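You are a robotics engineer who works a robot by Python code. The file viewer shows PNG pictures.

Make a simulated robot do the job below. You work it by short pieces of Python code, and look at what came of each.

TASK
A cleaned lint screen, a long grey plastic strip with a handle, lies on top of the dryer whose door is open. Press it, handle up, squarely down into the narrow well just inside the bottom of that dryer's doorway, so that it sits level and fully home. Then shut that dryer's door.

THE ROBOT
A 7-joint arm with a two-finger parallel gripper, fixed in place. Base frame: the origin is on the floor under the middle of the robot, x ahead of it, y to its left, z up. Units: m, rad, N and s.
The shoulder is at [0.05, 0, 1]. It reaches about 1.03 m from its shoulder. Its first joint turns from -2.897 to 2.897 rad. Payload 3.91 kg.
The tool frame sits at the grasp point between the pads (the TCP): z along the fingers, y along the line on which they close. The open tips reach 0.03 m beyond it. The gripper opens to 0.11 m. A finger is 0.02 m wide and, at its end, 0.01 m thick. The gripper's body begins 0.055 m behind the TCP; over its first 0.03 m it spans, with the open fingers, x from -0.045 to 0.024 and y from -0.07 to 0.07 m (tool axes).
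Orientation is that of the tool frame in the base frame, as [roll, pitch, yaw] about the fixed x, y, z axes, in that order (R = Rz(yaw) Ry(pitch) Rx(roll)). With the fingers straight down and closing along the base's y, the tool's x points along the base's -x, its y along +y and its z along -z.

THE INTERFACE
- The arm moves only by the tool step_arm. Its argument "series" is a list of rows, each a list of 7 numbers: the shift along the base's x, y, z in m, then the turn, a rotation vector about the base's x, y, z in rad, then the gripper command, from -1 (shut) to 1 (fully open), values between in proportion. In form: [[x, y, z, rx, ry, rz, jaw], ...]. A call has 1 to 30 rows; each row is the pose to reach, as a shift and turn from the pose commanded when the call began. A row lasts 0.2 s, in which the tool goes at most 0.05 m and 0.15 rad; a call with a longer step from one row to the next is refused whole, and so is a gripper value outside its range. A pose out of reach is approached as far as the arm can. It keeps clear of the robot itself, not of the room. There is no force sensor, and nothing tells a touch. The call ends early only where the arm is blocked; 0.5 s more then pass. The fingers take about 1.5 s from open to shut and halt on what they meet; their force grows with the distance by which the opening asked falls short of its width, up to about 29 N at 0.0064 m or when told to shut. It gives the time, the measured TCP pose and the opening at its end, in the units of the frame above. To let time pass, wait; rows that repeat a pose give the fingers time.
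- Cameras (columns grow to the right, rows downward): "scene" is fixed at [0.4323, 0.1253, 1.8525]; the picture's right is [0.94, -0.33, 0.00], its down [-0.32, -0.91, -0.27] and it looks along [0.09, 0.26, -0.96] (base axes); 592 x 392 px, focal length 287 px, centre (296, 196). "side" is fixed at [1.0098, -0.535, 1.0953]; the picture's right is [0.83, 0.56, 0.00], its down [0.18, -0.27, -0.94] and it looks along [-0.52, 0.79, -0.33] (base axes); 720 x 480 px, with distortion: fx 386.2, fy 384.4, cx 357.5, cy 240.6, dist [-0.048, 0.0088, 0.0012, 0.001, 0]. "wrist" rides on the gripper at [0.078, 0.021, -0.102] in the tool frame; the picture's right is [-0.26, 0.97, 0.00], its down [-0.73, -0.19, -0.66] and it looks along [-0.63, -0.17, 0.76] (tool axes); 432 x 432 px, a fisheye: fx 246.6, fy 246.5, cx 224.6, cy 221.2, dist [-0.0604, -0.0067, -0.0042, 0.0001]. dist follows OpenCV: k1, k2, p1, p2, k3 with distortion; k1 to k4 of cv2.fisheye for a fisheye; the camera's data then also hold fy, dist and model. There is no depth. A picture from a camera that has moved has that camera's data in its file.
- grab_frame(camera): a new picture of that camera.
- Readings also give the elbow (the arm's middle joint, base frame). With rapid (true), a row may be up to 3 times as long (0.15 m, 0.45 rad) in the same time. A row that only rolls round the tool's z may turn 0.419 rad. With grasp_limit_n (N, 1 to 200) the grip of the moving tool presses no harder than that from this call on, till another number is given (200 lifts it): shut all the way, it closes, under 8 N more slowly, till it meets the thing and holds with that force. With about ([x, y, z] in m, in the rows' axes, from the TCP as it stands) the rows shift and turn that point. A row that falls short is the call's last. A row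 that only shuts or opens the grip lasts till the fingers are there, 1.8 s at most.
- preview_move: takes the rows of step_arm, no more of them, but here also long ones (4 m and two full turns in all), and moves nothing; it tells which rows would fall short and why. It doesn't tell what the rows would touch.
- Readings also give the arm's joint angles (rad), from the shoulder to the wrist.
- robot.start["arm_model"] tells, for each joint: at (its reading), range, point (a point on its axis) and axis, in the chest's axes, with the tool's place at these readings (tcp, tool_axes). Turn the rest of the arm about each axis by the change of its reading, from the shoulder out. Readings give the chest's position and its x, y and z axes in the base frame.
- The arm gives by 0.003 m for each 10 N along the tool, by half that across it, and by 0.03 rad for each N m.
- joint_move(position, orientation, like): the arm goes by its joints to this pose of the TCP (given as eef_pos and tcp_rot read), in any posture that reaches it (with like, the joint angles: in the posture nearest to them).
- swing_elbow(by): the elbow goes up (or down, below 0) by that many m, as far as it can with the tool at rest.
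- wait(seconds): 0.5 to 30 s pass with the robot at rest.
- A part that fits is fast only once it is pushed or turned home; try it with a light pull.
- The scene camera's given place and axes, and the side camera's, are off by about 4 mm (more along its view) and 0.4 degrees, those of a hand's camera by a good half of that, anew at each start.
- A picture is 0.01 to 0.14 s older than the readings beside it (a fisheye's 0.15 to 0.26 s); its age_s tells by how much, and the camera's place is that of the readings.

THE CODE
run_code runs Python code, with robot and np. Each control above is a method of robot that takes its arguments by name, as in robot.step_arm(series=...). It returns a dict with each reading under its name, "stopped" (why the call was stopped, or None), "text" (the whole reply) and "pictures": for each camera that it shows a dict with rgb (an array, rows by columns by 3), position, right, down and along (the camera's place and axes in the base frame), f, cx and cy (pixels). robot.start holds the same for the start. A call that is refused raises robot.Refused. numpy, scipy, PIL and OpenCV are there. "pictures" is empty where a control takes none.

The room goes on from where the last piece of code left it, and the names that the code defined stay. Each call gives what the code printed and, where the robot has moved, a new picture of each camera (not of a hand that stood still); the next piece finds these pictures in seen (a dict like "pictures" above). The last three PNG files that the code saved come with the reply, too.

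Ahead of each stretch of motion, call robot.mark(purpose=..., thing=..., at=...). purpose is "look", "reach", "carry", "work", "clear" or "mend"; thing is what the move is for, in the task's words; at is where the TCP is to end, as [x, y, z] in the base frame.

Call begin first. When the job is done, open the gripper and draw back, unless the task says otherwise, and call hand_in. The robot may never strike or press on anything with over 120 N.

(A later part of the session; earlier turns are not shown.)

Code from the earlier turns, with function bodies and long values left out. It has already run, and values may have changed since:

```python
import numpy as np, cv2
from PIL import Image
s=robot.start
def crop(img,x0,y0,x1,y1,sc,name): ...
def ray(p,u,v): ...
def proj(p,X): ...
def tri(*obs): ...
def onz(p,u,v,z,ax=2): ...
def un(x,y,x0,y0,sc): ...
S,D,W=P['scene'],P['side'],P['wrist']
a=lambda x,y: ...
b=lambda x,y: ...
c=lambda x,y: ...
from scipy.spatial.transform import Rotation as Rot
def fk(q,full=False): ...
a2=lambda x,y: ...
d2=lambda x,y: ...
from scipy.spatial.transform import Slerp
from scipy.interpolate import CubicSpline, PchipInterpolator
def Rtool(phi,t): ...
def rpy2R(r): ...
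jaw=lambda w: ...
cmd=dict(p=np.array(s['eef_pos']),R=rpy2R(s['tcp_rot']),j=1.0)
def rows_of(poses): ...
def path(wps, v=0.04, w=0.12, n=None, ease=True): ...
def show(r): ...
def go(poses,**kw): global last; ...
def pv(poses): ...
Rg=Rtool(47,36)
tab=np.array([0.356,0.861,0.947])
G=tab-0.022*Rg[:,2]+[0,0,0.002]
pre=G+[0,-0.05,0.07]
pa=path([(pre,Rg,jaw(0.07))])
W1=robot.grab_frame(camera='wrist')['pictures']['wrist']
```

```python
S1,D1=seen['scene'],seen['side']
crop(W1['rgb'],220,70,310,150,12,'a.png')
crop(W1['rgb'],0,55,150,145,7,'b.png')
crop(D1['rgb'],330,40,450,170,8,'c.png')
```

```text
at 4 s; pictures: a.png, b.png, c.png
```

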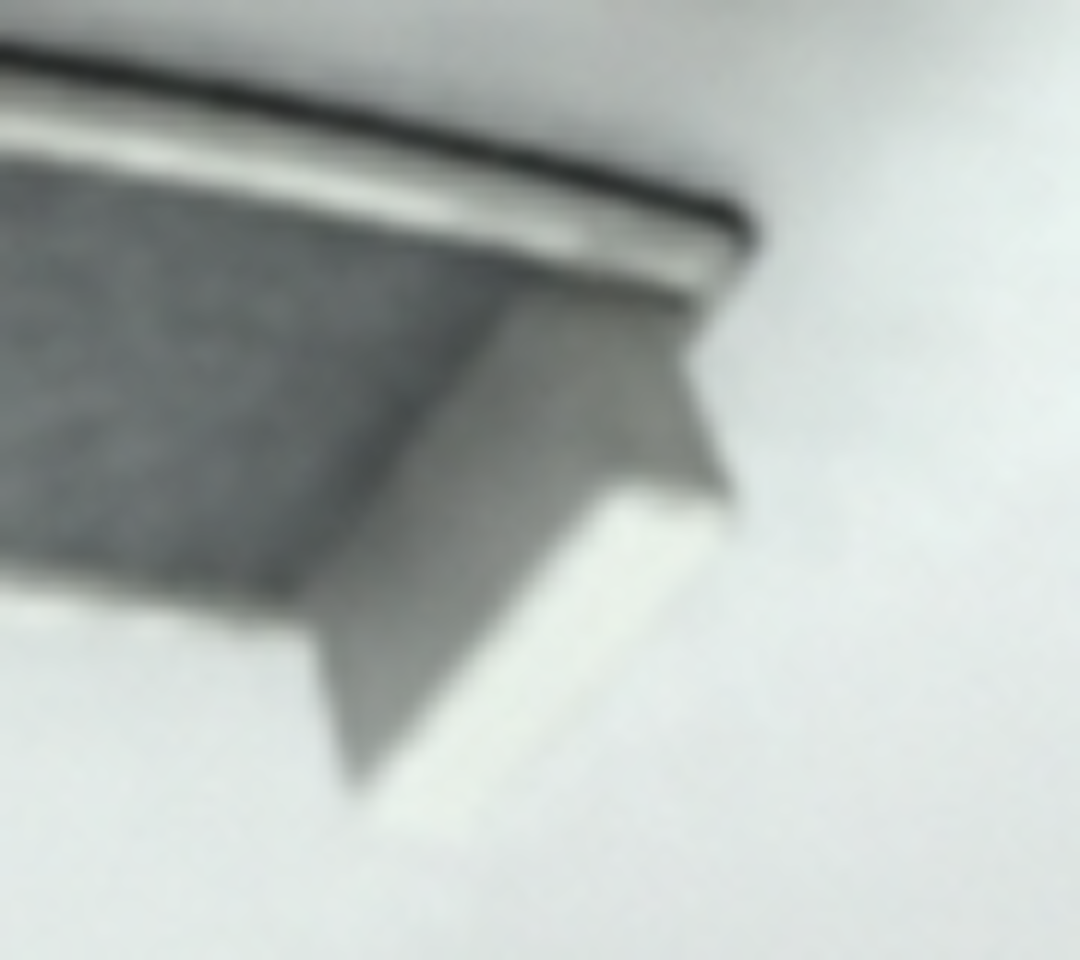

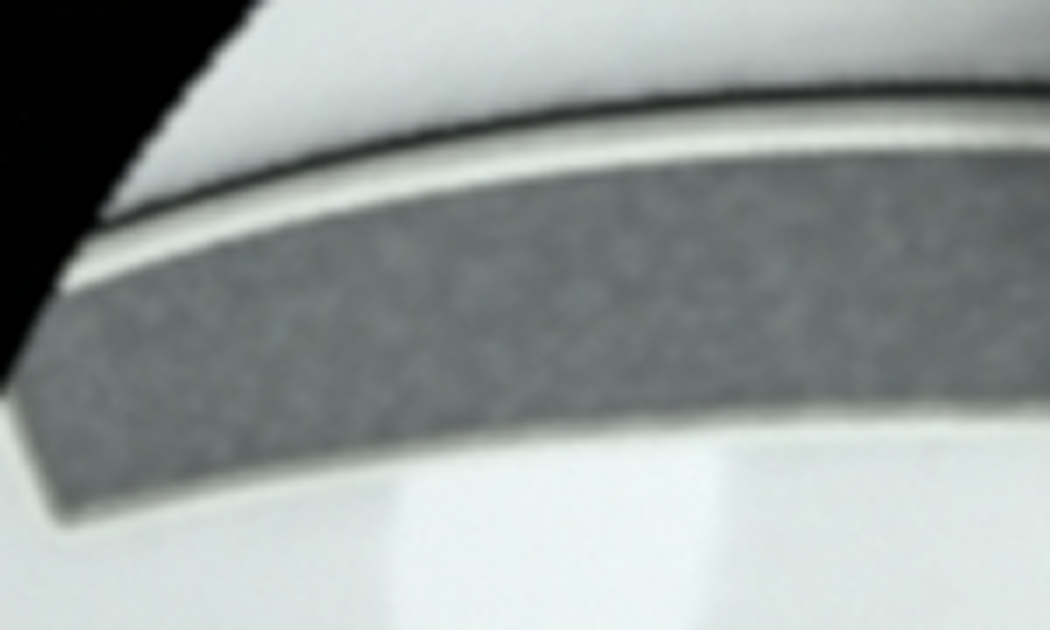

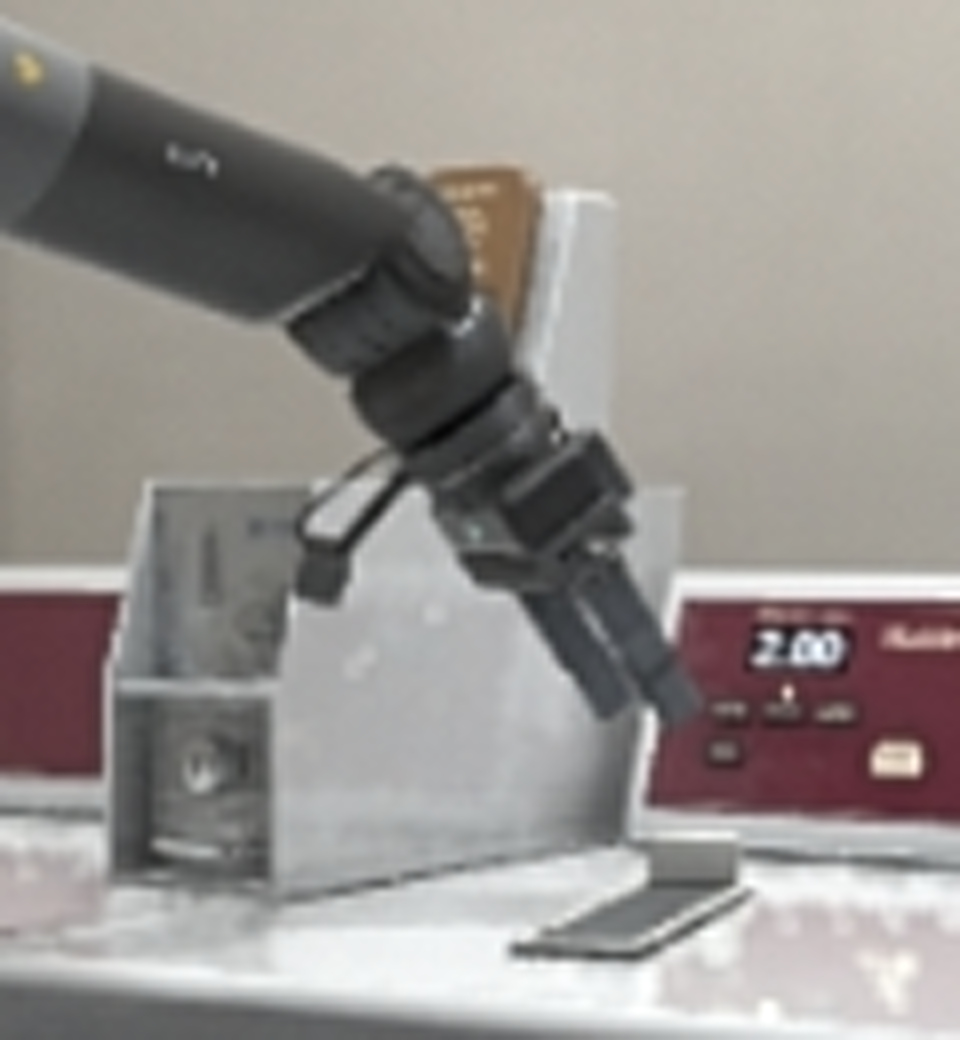

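```python
w=lambda x,y:(W1,*un(x,y,220,70,12)); w2=lambda x,y:(W1,*un(x,y,0,55,7)); w0=lambda x,y:(W,*un(x,y,260,40,5))
for n,o in dict(tabTL_near=(w(612,482),d2(728,763)),tabTR_near=(w(355,805),d2(818,765)),tabBR=(w(290,600),d2(817,806)),tabBL=(w(520,275),d2(729,803)),
   tabTL3=(w(612,482),d2(728,763),a2(757,538)),tabTR3=(w(355,805),d2(818,765),a2(822,506)),
   meshnearR=(w2(62,520),a2(1016,814),w0(722,560)),
   ).items():
    print(n,*tri(*o))
for z in (0.953,0.957,0.961):
    print(z,[onz(*w(*q),z) for q in [(612,482),(738,500),(355,805),(470,830)]])
for z in (0.925,0.93,0.935):
    print(z,[onz(*w(*q),z) for q in [(745,205),(750,240),(520,275),(290,600),(690,305),(0,45),(0,155),(0,570)]],onz(*w2(62,520),z),onz(*w2(62,295),z))
def pose(r): return np.array(r['eef_pos']),rpy2R(r['tcp_rot'])
r1=robot.grab_frame(camera='wrist');print(r1['gripper_width'])
def fingers(r,wd=None):
    p,R=pose(r);wd=wd or r['gripper_width'];L=[]
    for sg in (1,-1):
        for yy in (wd/2,wd/2+0.01):
            q=[p+R@[x,sg*yy,z] for x,z in ((0.01,-0.02),(0.01,0.03),(-0.01,0.03),(-0.01,-0.02))]
            L+=[(q[i],q[i+1]) for i in range(3)]
    return L
def overlay(p,lines,x0,y0,x1,y1,sc,name,gain=1,gam=1):
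    im=cv2.resize(p['rgb'][y0:y1,x0:x1],None,fx=sc,fy=sc,interpolation=cv2.INTER_CUBIC)
    im=np.clip(255*gain*(im/255.)**gam,0,255).astype(np.uint8)
    for l in lines:
        col=l[2] if len(l)>2 else (255,0,0)
        uv=(proj(p,np.linspace(l[0],l[1],20))-[x0,y0]+.5)*sc-.5
        cv2.polylines(im,[np.round(uv*16).astype(np.int32)],False,col,1,cv2.LINE_AA,4)
    Image.fromarray(im).save(name)
overlay(W1,fingers(r1),120,130,340,260,5,'a.png')
overlay(D1,fingers(r1),390,105,430,140,24,'b.png')
overlay(S1,fingers(r1),170,60,240,115,14,'c.png')
```

```text
tabTL_near [0.3327 0.8511 0.9558] [array([-0.1, -1.5]), array([ 0.2, -0.3])]
tabTR_near [0.3733 0.8638 0.9549] [array([0. , 0.3]), array([-0.,  0.])]
tabBR [0.3739 0.863  0.9352] [array([0.1, 0.6]), array([-0.1,  0.1])]
tabBL [0.334  0.8507 0.9363] [array([-0.1, -0.8]), array([ 0.1, -0.2])]
tabTL3 [0.3348 0.8521 0.9553] [array([-1.2, -0. ]), array([ 0.8, -0.2]), array([-0.8,  0.5])]
tabTR3 [0.3765 0.8639 0.9541] [array([-2.4,  1.4]), array([0.7, 0.3]), array([-1.3,  0.2])]
meshnearR [0.435  0.6396 0.9308] [array([-0.7,  0.4]), array([ 0.3, -0.4]), array([-0.2, -0.8])]
0.953 [array([0.3361, 0.8555, 0.953 ]), array([0.3329, 0.8645, 0.953 ]), array([0.375 , 0.8657, 0.953 ]), array([0.3737, 0.8764, 0.953 ])]
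0.957 [array([0.3331, 0.8512, 0.957 ]), array([0.33  , 0.8599, 0.957 ]), array([0.3707, 0.861 , 0.957 ]), array([0.3695, 0.8714, 0.957 ])]
0.961 [array([0.3301, 0.8468, 0.961 ]), array([0.3271, 0.8553, 0.961 ]), array([0.3664, 0.8564, 0.961 ]), array([0.3652, 0.8664, 0.961 ])]
0.925 [array([0.3267, 0.8707, 0.925 ]), array([0.3293, 0.8739, 0.925 ]), array([0.342 , 0.8618, 0.925 ]), array([0.3826, 0.8725, 0.925 ]), array([0.3374, 0.8754, 0.925 ]), array([0.3411, 0.8153, 0.925 ]), array([0.35  , 0.8213, 0.925 ]), array([0.3895, 0.8482, 0.925 ])] [0.4422 0.6371 0.925 ] [0.3948 0.641  0.925 ]
0.93 [array([0.324 , 0.8658, 0.93  ]), array([0.3265, 0.8689, 0.93  ]), array([0.3388, 0.8572, 0.93  ]), array([0.378 , 0.8675, 0.93  ]), array([0.3343, 0.8703, 0.93  ]), array([0.3379, 0.8123, 0.93  ]), array([0.3465, 0.8181, 0.93  ]), array([0.3847, 0.844 , 0.93  ])] [0.4355 0.6402 0.93  ] [0.3898 0.6439 0.93  ]
0.935 [array([0.3213, 0.8609, 0.935 ]), array([0.3237, 0.8639, 0.935 ]), array([0.3355, 0.8526, 0.935 ]), array([0.3734, 0.8626, 0.935 ]), array([0.3313, 0.8653, 0.935 ]), array([0.3347, 0.8093, 0.935 ]), array([0.343 , 0.8149, 0.935 ]), array([0.3798, 0.8399, 0.935 ])] [0.4289 0.6432 0.935 ] [0.3848 0.6469 0.935 ]
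Traceback (most recent call last):
  File "code8", line 13, in <module>
    r1=robot.grab_frame(camera='wrist');print(r1['gripper_width'])
                                              ~~^^^^^^^^^^^^^^^^^
KeyError: 'gripper_width'
at 4 s; pictures: none, as the robot has not moved
```

```python
def pose(r): return np.array(r['eef_pos']),rpy2R(r['tcp_rot'])
print(r1['text'])
def fingers(r,wd=None):
    p,R=pose(r);wd=wd or r['gripper_width'];L=[]
    for sg in (1,-1):
        for yy in (wd/2,wd/2+0.01):
            q=[p+R@[x,sg*yy,z] for x,z in ((0.01,-0.02),(0.01,0.03),(-0.01,0.03),(-0.01,-0.02))]
            L+=[(q[i],q[i+1]) for i in range(3)]
    return L
def overlay(p,lines,x0,y0,x1,y1,sc,name,gain=1,gam=1):
    im=cv2.resize(p['rgb'][y0:y1,x0:x1],None,fx=sc,fy=sc,interpolation=cv2.INTER_CUBIC)
    im=np.clip(255*gain*(im/255.)**gam,0,255).astype(np.uint8)
    for l in lines:
        col=l[2] if len(l)>2 else (255,0,0)
        uv=(proj(p,np.linspace(l[0],l[1],20))-[x0,y0]+.5)*sc-.5
        cv2.polylines(im,[np.round(uv*16).astype(np.int32)],False,col,1,cv2.LINE_AA,4)
    Image.fromarray(im).save(name)
rpre=last
overlay(W1,fingers(rpre,0.07),120,130,340,260,5,'a.png',gam=0.7)
overlay(D1,fingers(rpre,0.07),390,105,430,140,24,'b.png')
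overlay(S1,fingers(rpre,0.07),170,60,240,115,14,'c.png')
```

```text
taken
at 4 s; pictures: a.png, b.png, c.png
```

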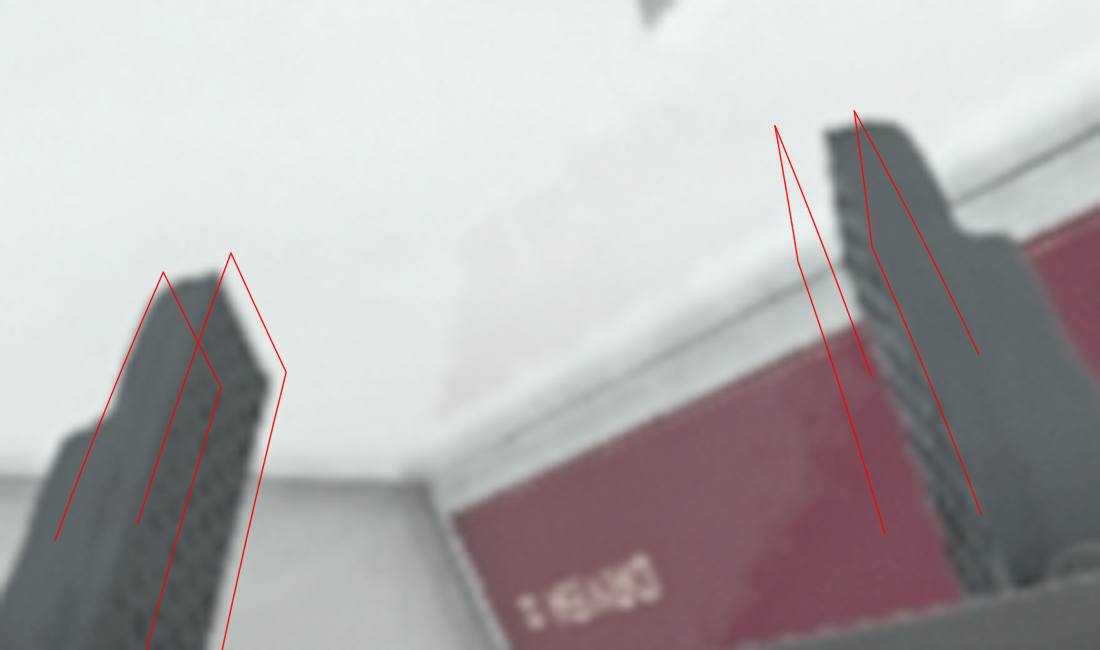

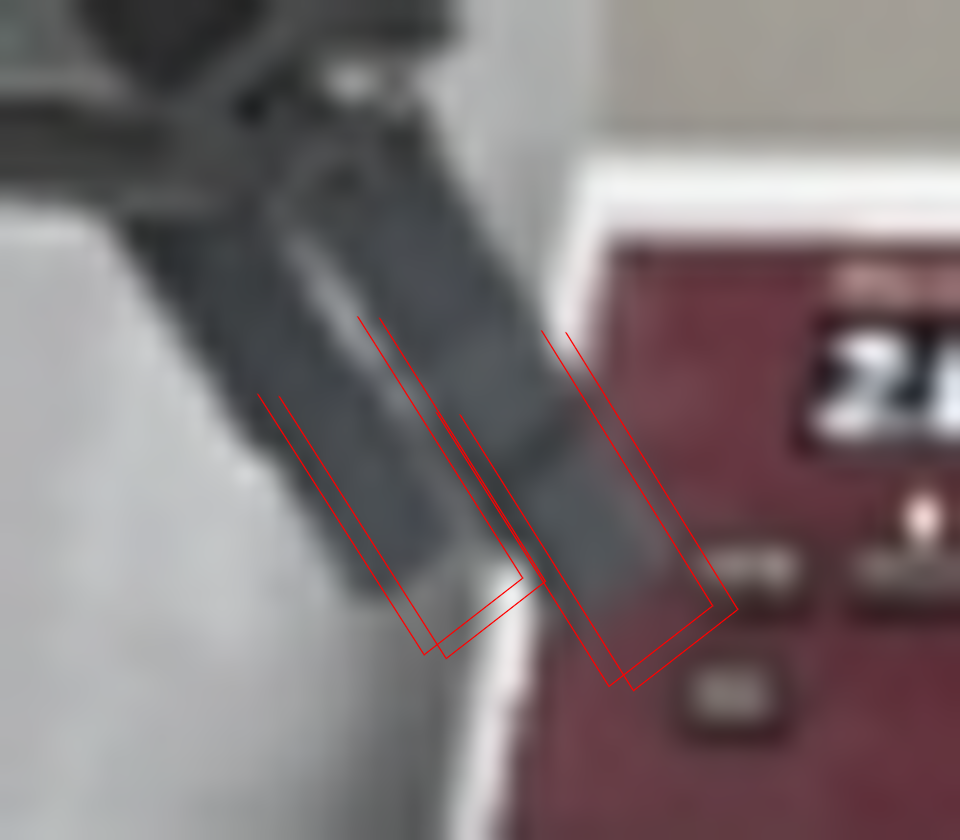

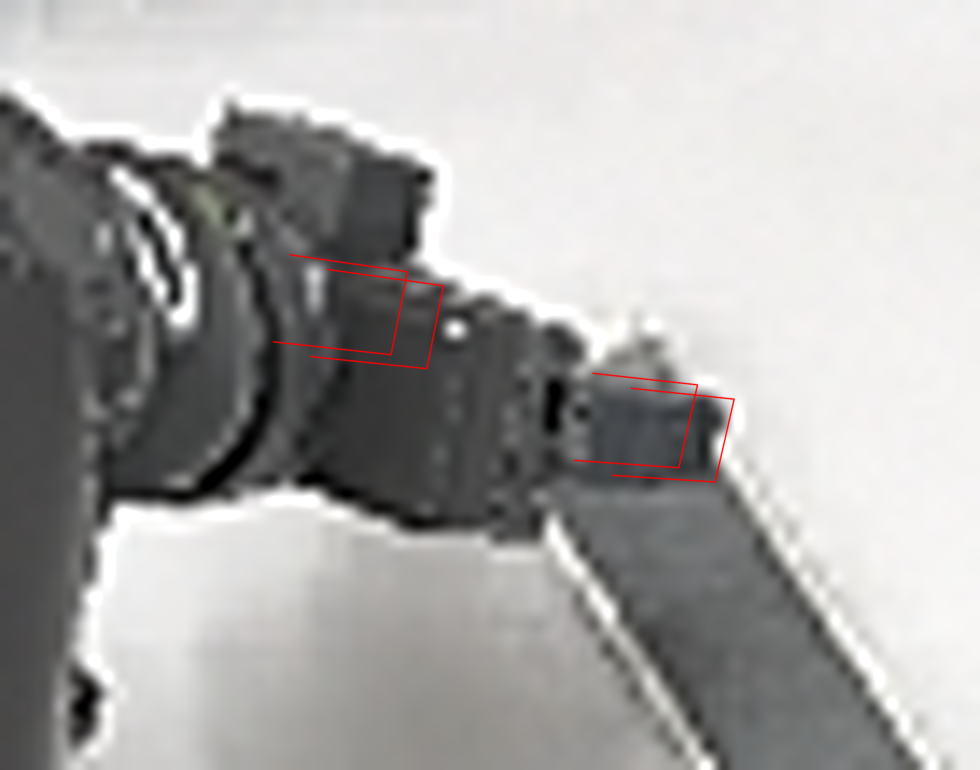

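```python
def avg(cam,n=4):
    L=[robot.grab_frame(camera=cam)['pictures'][cam] for i in range(n)]
    p=dict(L[-1]);p['rgb']=np.round(np.mean([x['rgb'].astype(float) for x in L],0)).astype(np.uint8);return p
W1b=avg('wrist');D1=avg('side');S1=avg('scene')
print(W1b['position'],W1['position'])
overlay(W1b,fingers(rpre,0.07),120,130,340,260,5,'a.png',gam=0.7)
overlay(D,fingers(s),275,25,335,90,14,'b.png')
overlay(W,fingers(s),70,130,410,300,3.5,'c.png',gam=0.6)
```

```text
[0.2471 0.7267 1.072 ] [0.2471 0.7267 1.072 ]
at 4 s; pictures: a.png, b.png, c.png
```

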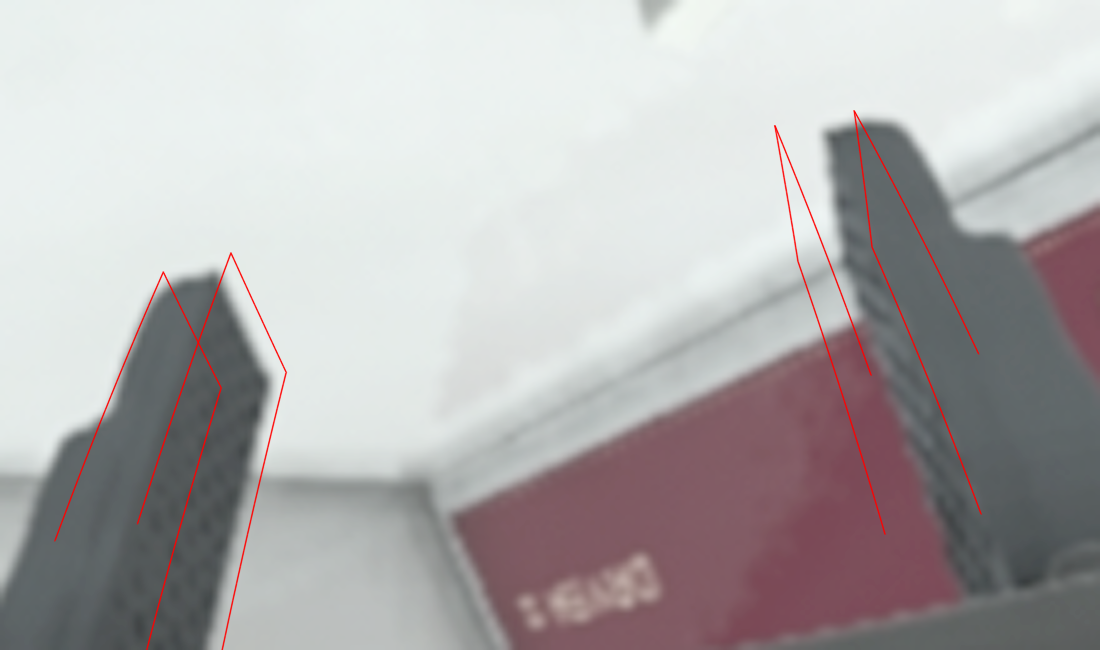

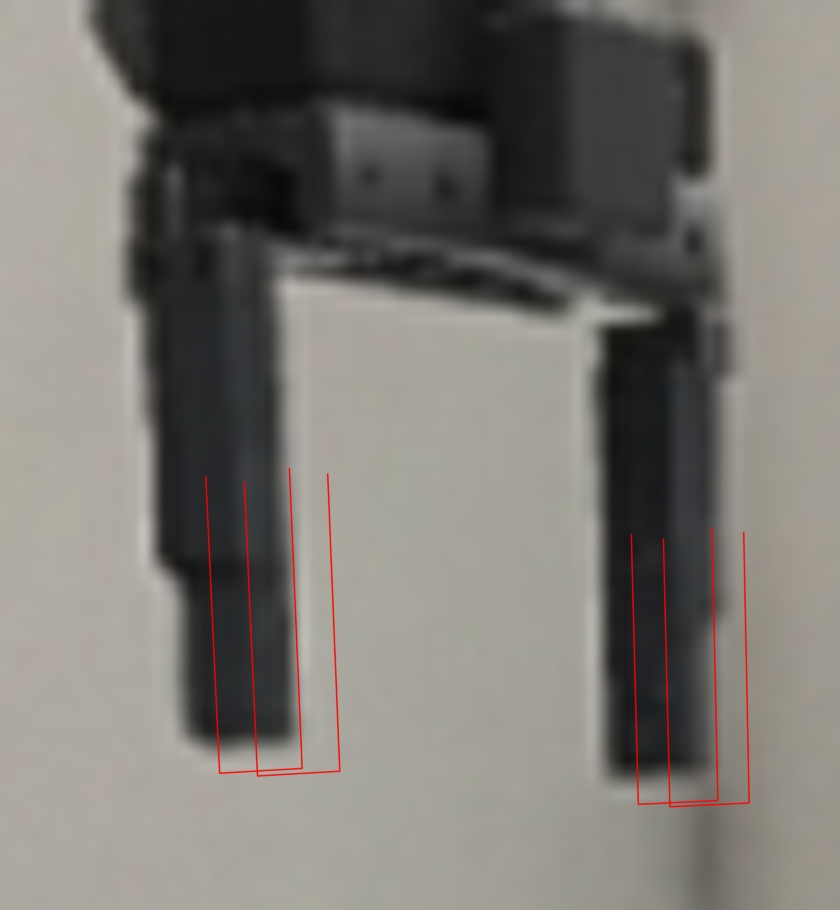

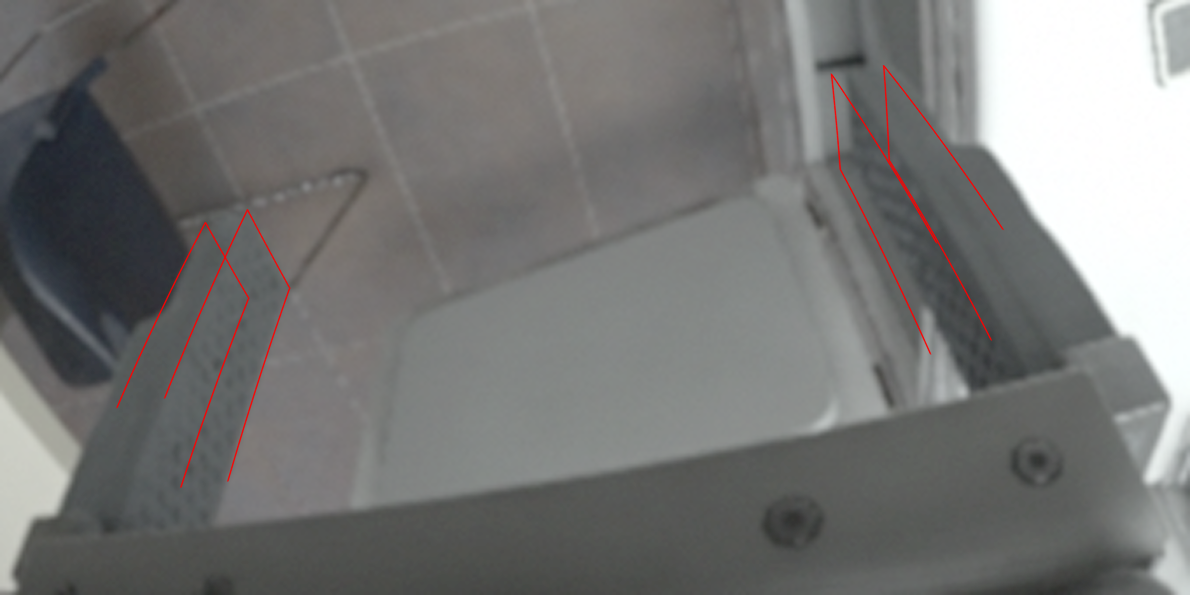

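```python
crop(W1b['rgb'],320,120,432,240,8,'a.png')
overlay(W,[],280,45,340,185,8,'b.png',gam=0.6)
overlay(S1,[],225,165,345,225,10,'c.png',gam=0.7)
```

```text
at 4 s; pictures: a.png, b.png, c.png
```

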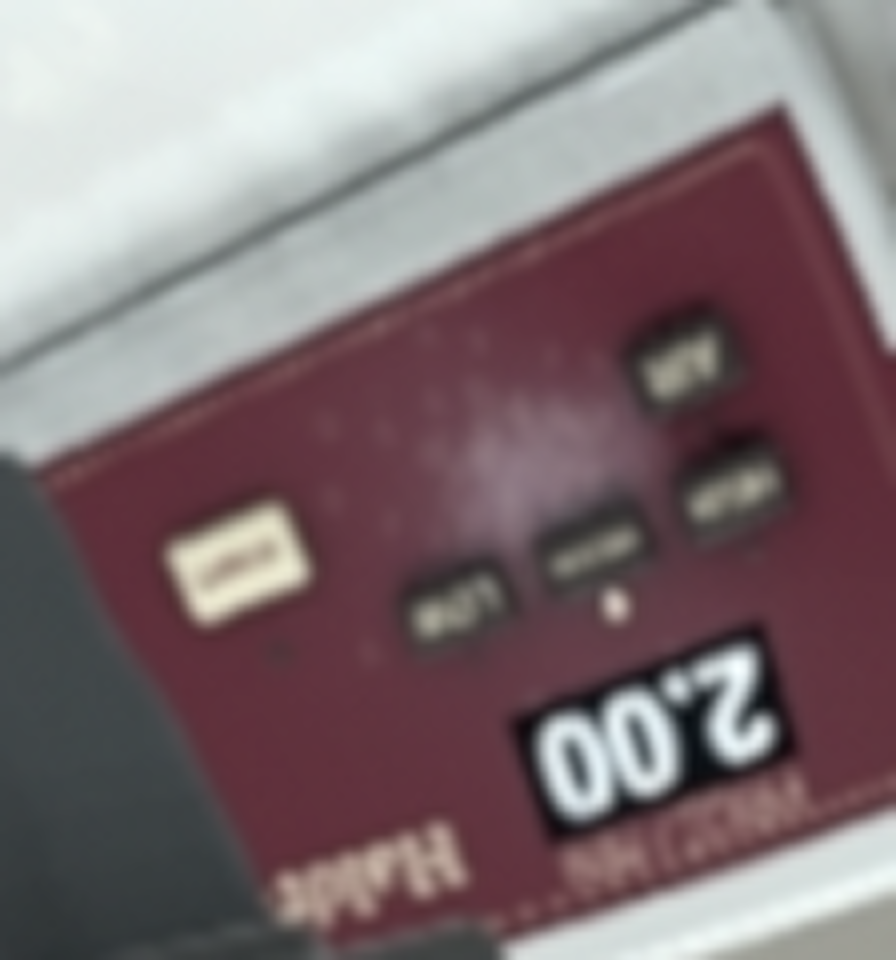

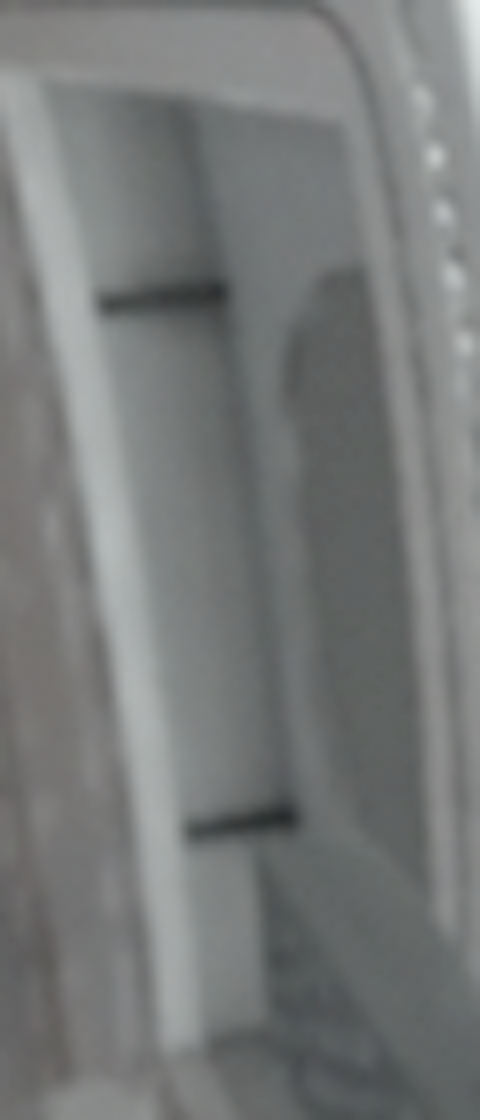

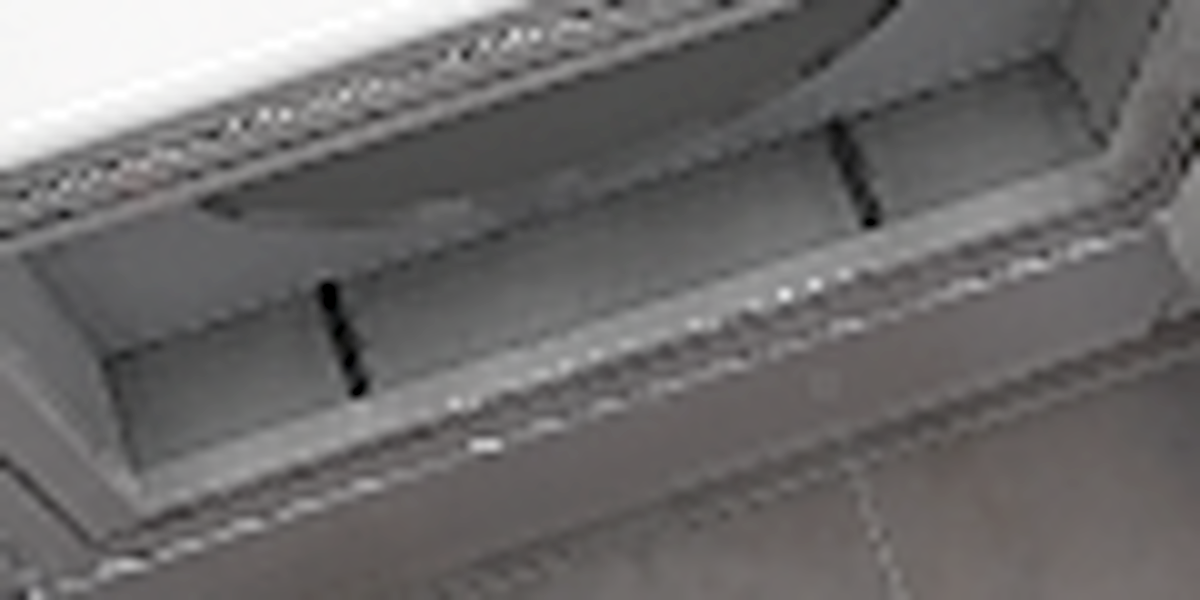

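```python
from scipy.optimize import least_squares
def camkind(p): return {'fisheye':'w','radial':'d'}.get(p.get('model'),'s')
COR={k:np.zeros(6) for k in 'wds'}
def cor(p,C=None):
    C=C or COR
    e=C[camkind(p)];M=np.stack([p['right'],p['down'],p['along']],1).astype(float)
    U,_,Vt=np.linalg.svd(M);M=U@Vt
    M2=M@Rot.from_rotvec(e[3:]).as_matrix();q=dict(p)
    q.update(position=p['position']+M@e[:3],right=M2[:,0],down=M2[:,1],along=M2[:,2]);return q
w3=lambda x,y:(W1,*un(x,y,320,120,8)); w4=lambda x,y:(W,*un(x,y,280,45,8)); s4=lambda x,y:(S,*un(x,y,225,165,10)); c7=lambda x,y:(D,*un(x,y,330,280,7))
wf1=lambda x,y:(W1,*un(x,y,120,130,5)); wf0=lambda x,y:(W,*un(x,y,70,130,3.5))
LM=dict(start=[w3(238,565),a2(725,217),d2(977,679)],led=[w3(615,605),a2(592,190),d2(867,611)],disp=[w3(655,732),a2(575,147),d2(878,569)],
 pan=[w3(783,98),a2(526,331),d2(723,723)],air=[w3(685,365),a2(565,261),d2(803,672)],
 tabTL=[w(612,482),d2(728,763),a2(757,538)],tabTR=[w(355,805),d2(818,765),a2(822,506)],tabBR=[w(290,600),d2(817,806),a2(826,531)],tabBL=[w(520,275),d2(729,803),a2(768,556)],
 meshR=[w2(62,520),a2(1016,814),w0(722,560)],meshL=[a2(955,850),w0(710,470)],
 m1f=[w4(98,305),s4(361,396),c7(328,180)],m1b=[w4(226,293),s4(325,282),c7(385,128)],m2f=[w4(187,832),s4(874,226),c7(850,341)],m2b=[w4(297,817),s4(835,122),c7(895,278)],
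 BL=[w0(97,68),s4(143,513),c7(103,130)],TL=[w0(315,100),b(112,290),c(135,279)])
def tp(r,v): p,R=pose(r);return p+R@np.array(v)
# known points: (camera picture,u,v,X,sigma px)
KN=[]
for r_,wd,off in ((s,0.11,(-2.65,-1.7)),(rpre,0.076,(-2.4,-1.7))):
    for sg in (1,-1):
        X=tp(r_,[0,sg*(wd/2+.005),0.03]);KN.append((D,*(proj(D,X)[0]+off),X,0.4))
KN+=[(*wf1(218,272),tp(rpre,[0.009,-0.0385,0.03]),1.5),(*wf1(270,382),tp(rpre,[-0.009,-0.0385,0.03]),1.5),(*wf1(823,130),tp(rpre,[0.009,0.0385,0.03]),1.5),
     (*wf0(289,290),tp(s,[-0.009,-0.0555,0.03]),1.5),(*wf0(243,222),tp(s,[0.009,-0.0555,0.03]),1.5)]
def BA(LM,KN):
    names=list(LM);X0=np.array([tri(*LM[n])[0] for n in names])
    pri=dict(w=[.0025]*3+[.005]*3,d=[.004,.004,.007]+[.007]*3,s=[.004,.004,.007]+[.007]*3)
    def f(x):
        C={k:x[6*i:6*i+6] for i,k in enumerate('wds')};res=[C[k]/pri[k] for k in 'wds'];cache={}
        def cc(p):
            if id(p) not in cache: cache[id(p)]=cor(p,C)
            return cache[id(p)]
        for n,X in zip(names,x[18:].reshape(-1,3)):
            for p,u,v in LM[n]: res.append((proj(cc(p),X)[0]-[u,v])/(0.8 if camkind(p)=='w' else 0.5))
        for p,u,v,X,sg in KN: res.append((proj(cc(p),X)[0]-[u,v])/sg)
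        return np.concatenate(res)
    o=least_squares(f,np.r_[np.zeros(18),X0.ravel()],loss='soft_l1',x_scale=0.003)
    for i,k in enumerate('wds'): COR[k]=o.x[6*i:6*i+6];print(k,COR[k])
    cov=np.linalg.inv(o.jac.T@o.jac);sd=np.sqrt(np.diag(cov))[18:].reshape(-1,3)
    out={}
    for n,X,e in zip(names,o.x[18:].reshape(-1,3),sd):
        out[n]=X;print(n,X,'sd',np.round(e*1000,1),[np.round(proj(cor(p),X)[0]-[u,v],1).tolist() for p,u,v in LM[n]])
    print([np.round(proj(cor(p),X)[0]-[u,v],1).tolist() for p,u,v,X,sg in KN])
    return out
XL=BA(LM,KN)
```

```text
w [-0.0015 -0.0009  0.0013  0.0009  0.0005  0.0014]
d [ 0.0006 -0.0004 -0.0018 -0.0051  0.0047  0.0036]
s [-0.     -0.0008  0.0052  0.0026  0.0031 -0.0047]
start [0.3817 1.0675 0.9767] sd [1.5 3.1 1.5] [[0.4, 0.0], [0.2, 0.2], [0.1, -0.1]]
led [0.3116 1.08   1.0077] sd [1.5 3.4 1.5] [[0.2, 0.3], [0.0, 0.1], [0.1, 0.3]]
disp [0.3124 1.0893 1.0301] sd [1.5 3.3 1.4] [[0.2, 0.1], [0.1, 0.0], [0.0, 0.1]]
pan [0.2384 1.0555 0.9455] sd [1.7 4.4 2.4] [[-0.2, 0.5], [-0.1, 0.0], [-0.3, 0.4]]
air [0.2799 1.0684 0.9758] sd [1.5 3.6 1.6] [[0.1, -0.0], [0.2, -0.1], [-0.1, 0.0]]
tabTL [0.3399 0.8587 0.948 ] sd [1.4 1.9 1.7] [[-0.1, -0.2], [0.3, -0.3], [-0.1, -0.1]]
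tabTR [0.3813 0.8704 0.9469] sd [1.5 1.7 1.5] [[-0.3, -0.1], [0.1, 0.1], [-0.7, -0.3]]
tabBR [0.3807 0.8684 0.9272] sd [1.5 1.8 1.6] [[-0.1, 0.0], [-0.4, 0.2], [0.0, -0.5]]
tabBL [0.3408 0.8579 0.9277] sd [1.3 1.7 1.6] [[0.1, 0.2], [0.1, 0.1], [-0.1, 0.5]]
meshR [0.4368 0.6401 0.9285] sd [1.8 1.3 1.6] [[0.1, 0.2], [0.0, 0.1], [-0.1, -0.2]]
meshL [0.3964 0.6299 0.9281] sd [2.1 3.7 5. ] [[-0.0, -0.0], [-0.0, 0.0]]
m1f [0.386  0.5337 0.4063] sd [2.9 3.4 3.9] [[0.0, 0.0], [0.1, -0.1], [-0.1, 0.0]]
m1b [0.3854 0.5963 0.4088] sd [2.9 3.6 3.9] [[0.1, -0.3], [0.0, 0.2], [0.2, -0.0]]
m2f [0.6679 0.5349 0.4063] sd [2.9 3.7 3.8] [[-0.1, 0.1], [-0.1, -0.1], [-0.0, 0.0]]
m2b [0.6677 0.595  0.4095] sd [2.8 3.8 3.8] [[-0.1, 0.0], [0.0, -0.1], [-0.0, 0.0]]
BL [0.2621 0.5095 0.4102] sd [3.  3.4 4. ] [[-0.4, -0.1], [-0.1, -0.1], [0.2, -0.0]]
TL [0.2621 0.5113 0.8233] sd [1.8 2.1 2.2] [[0.3, -0.1], [0.3, 0.0], [-0.2, 0.0]]
[[0.0, -0.0], [-0.0, 0.0], [0.0, -0.3], [-0.0, -0.3], [-0.2, -0.0], [-0.4, -0.6], [-1.1, 0.5], [0.2, -0.2], [2.4, -1.0]]
at 4 s; pictures: none, as the robot has not moved
```

```python
h=np.array([np.cos(np.radians(47)),np.sin(np.radians(47)),0])
G=np.array([0.3593,0.869,0.9645])-0.0116*h
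pa=path([(G+[0,-0.012,0.03],Rg,cmd['j']),(G,Rg,cmd['j'])],v=0.022)
pv(pa)
robot.mark(purpose='reach',thing='lint screen handle',at=G.tolist())
rG=go(pa)
W2=avg('wrist')
def box(c,u,dims,col=(255,0,0),R=None):
    if R is None:
        u=np.array(u,float);u/=np.linalg.norm(u);R=np.stack([u,np.cross([0,0,1],u),[0,0,1]],1)
    V={k:np.array(c)+R@(np.array(k)*np.array(dims)/2) for k in [(i,j,l) for i in(-1,1) for j in(-1,1) for l in(-1,1)]}
    return [(V[k],V[m],col) for k in V for m in V if k<m and sum(x!=y for x,y in zip(k,m))==1]
u0=np.array([np.sin(np.radians(13.8)),-np.cos(np.radians(13.8)),0])
overlay(cor(W2),box([0.3593,0.869,0.938],u0,[0.01,0.043,0.02]),140,130,340,250,5,'a.png')
```

```text
every row is in reach
{'stopped': None, 'clock': 5.8, 'eef_pos': [0.3515, 0.861, 0.963], 'tcp_rot': [3.14, 0.627, -2.317], 'gripper_width': 0.0698, 'joint angles': [-1.251, 1.169, 0.175, 0.499, -0.524, 0.948, 0.644], 'elbow': [0.1706, 0.3838, 1.1293]}
err [ 0.0001  0.0005 -0.0015] [-0.0001  0.0018  0.0052]
at 6 s; pictures: scene, wrist, side, a.png
```

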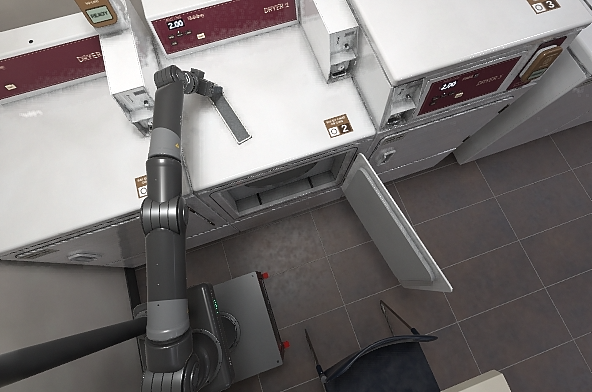

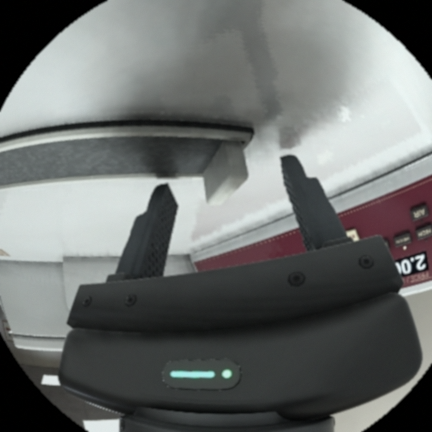

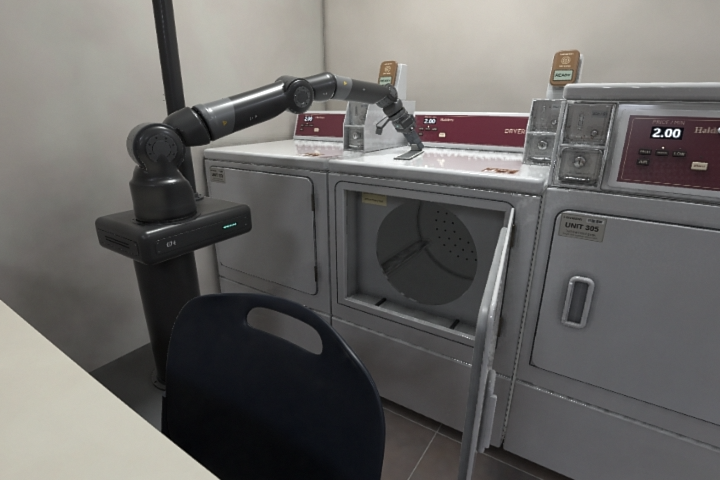

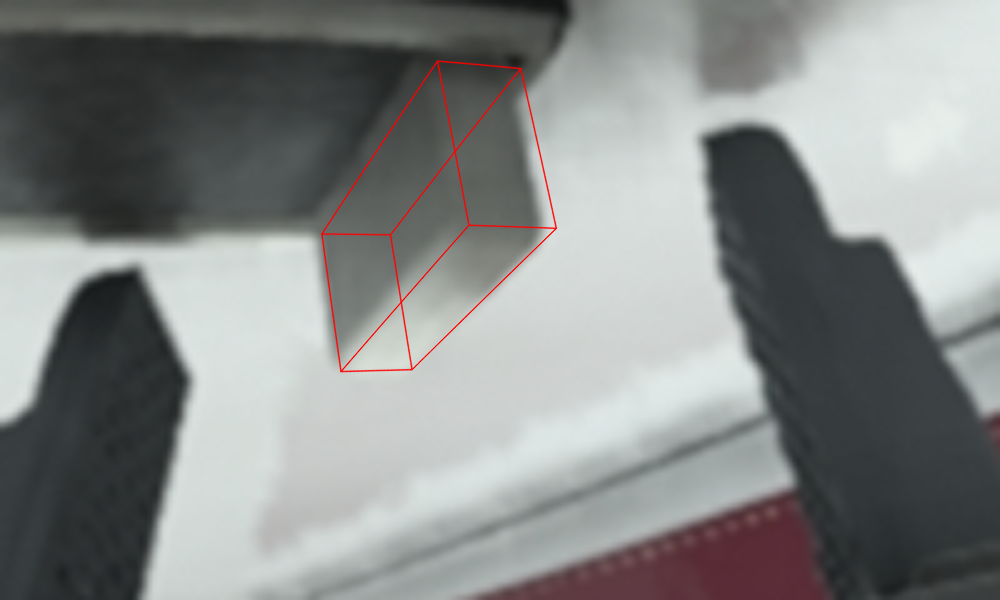

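```python
overlay(W2,[],190,110,280,215,10,'a.png',gam=0.8)
w5=lambda x,y:(W2,*un(x,y,140,130,5))
cw=lambda o:(cor(o[0]),o[1],o[2])
print(tri(cw(w(355,805)),cw(w5(342,366))))
print(tri(cw(w(738,500)),cw(w5(541,231))))
print(tri(cw(w(290,600)),cw(w5(315,215))))
print(tri(cw(w(520,275)),cw(w5(420,55))))
print(tri(cw(w(750,240)),cw(w5(570,15))))
print(tp(rG,[0.01,0.035,0.03]),tp(rG,[0.01,-0.035,0.03]))
```

```text
(array([0.38 , 0.869, 0.948]), [array([-0.3, -0.2]), array([0.4, 0.3])])
(array([0.3354, 0.8653, 0.95  ]), [array([-0.6, -0.3]), array([0.9, 0.5])])
(array([0.3822, 0.8697, 0.9251]), [array([-0.5, -0.4]), array([0.7, 0.5])])
(array([0.3415, 0.8586, 0.9264]), [array([-0.2, -0.1]), array([0.3, 0.2])])
(array([0.3299, 0.8714, 0.9249]), [array([-0.6, -0.4]), array([0.9, 0.6])])
[0.3322 0.8917 0.9329] [0.3836 0.8443 0.9328]
at 6 s; pictures: a.png
```

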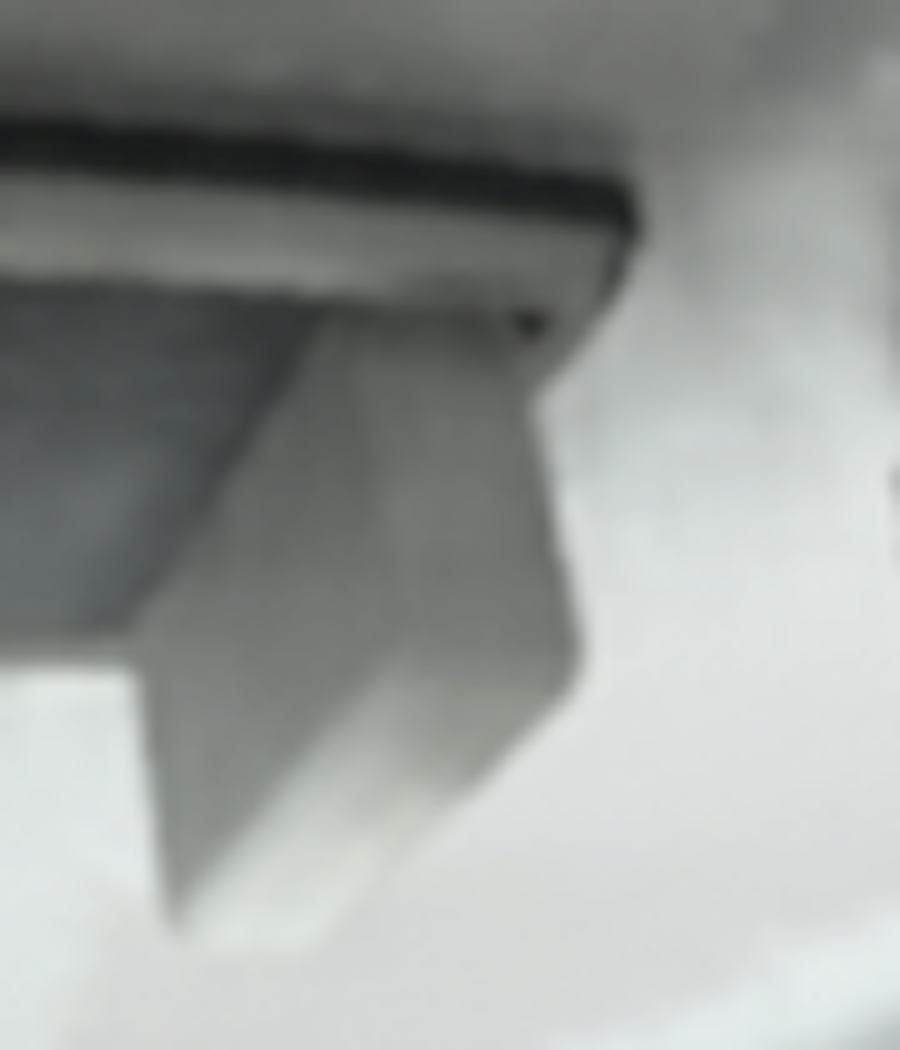

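```python
robot.mark(purpose='reach',thing='lint screen handle',at=G.tolist())
r=go([(G,Rg,-1)],grasp_limit_n=6)
W3=avg('wrist')
crop(W3['rgb'],0,60,340,280,3,'a.png')
```

```text
{'stopped': None, 'clock': 10.1, 'eef_pos': [0.353, 0.8622, 0.9638], 'tcp_rot': [-3.14, 0.625, -2.321], 'gripper_width': 0.0128, 'joint angles': [-1.253, 1.175, 0.175, 0.487, -0.522, 0.956, 0.642], 'elbow': [0.1698, 0.383, 1.1276]}
err [ 0.0016  0.0017 -0.0007] [-0.0033  0.0013 -0.0006]
at 10 s; pictures: scene, wrist, side, a.png
```

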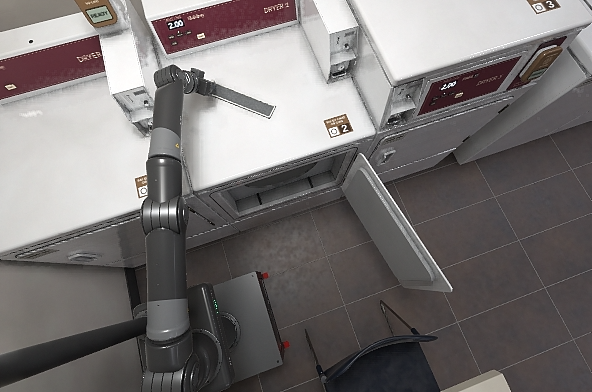

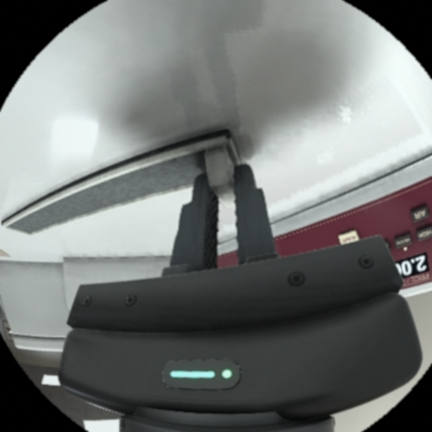

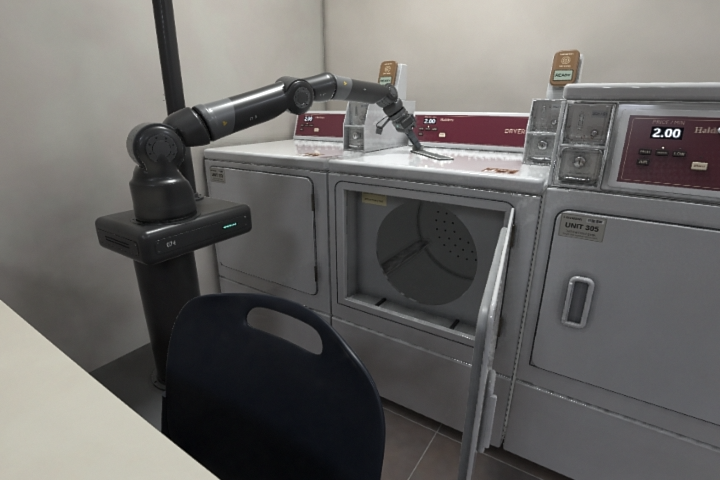

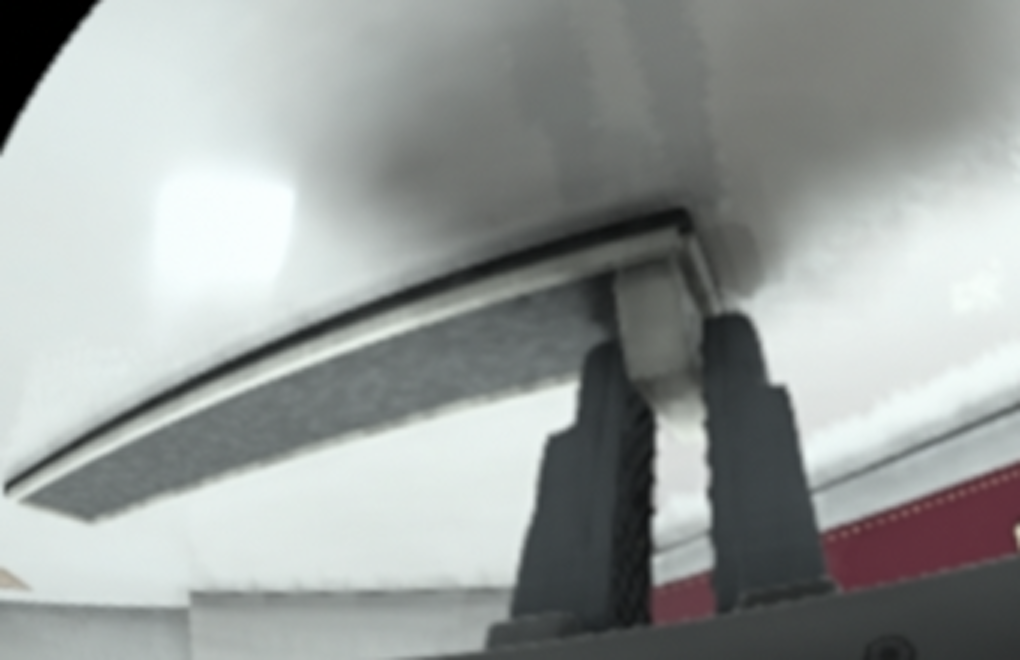

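```python
S3=avg('scene');D3=avg('side')
crop(S3['rgb'],190,70,290,130,10,'a.png')
crop(D3['rgb'],400,135,460,170,16,'b.png')
crop(W3['rgb'],180,115,270,215,10,'c.png')
w6=lambda x,y:(cor(W3),*un(x,y,0,60,3))
for q in [(5,492),(90,521),(690,232),(617,272),(680,255),(300,350),(570,378)]: print(q,onz(*w6(*q),0.927))
```

```text
(5, 492) [0.5179 0.6858 0.927 ]
(90, 521) [0.5581 0.7194 0.927 ]
(690, 232) [0.338  0.8597 0.927 ]
(617, 272) [0.3548 0.8544 0.927 ]
(680, 255) [0.3453 0.8626 0.927 ]
(300, 350) [0.3997 0.8002 0.927 ]
(570, 378) [0.403  0.8691 0.927 ]
at 10 s; pictures: a.png, b.png, c.png
```

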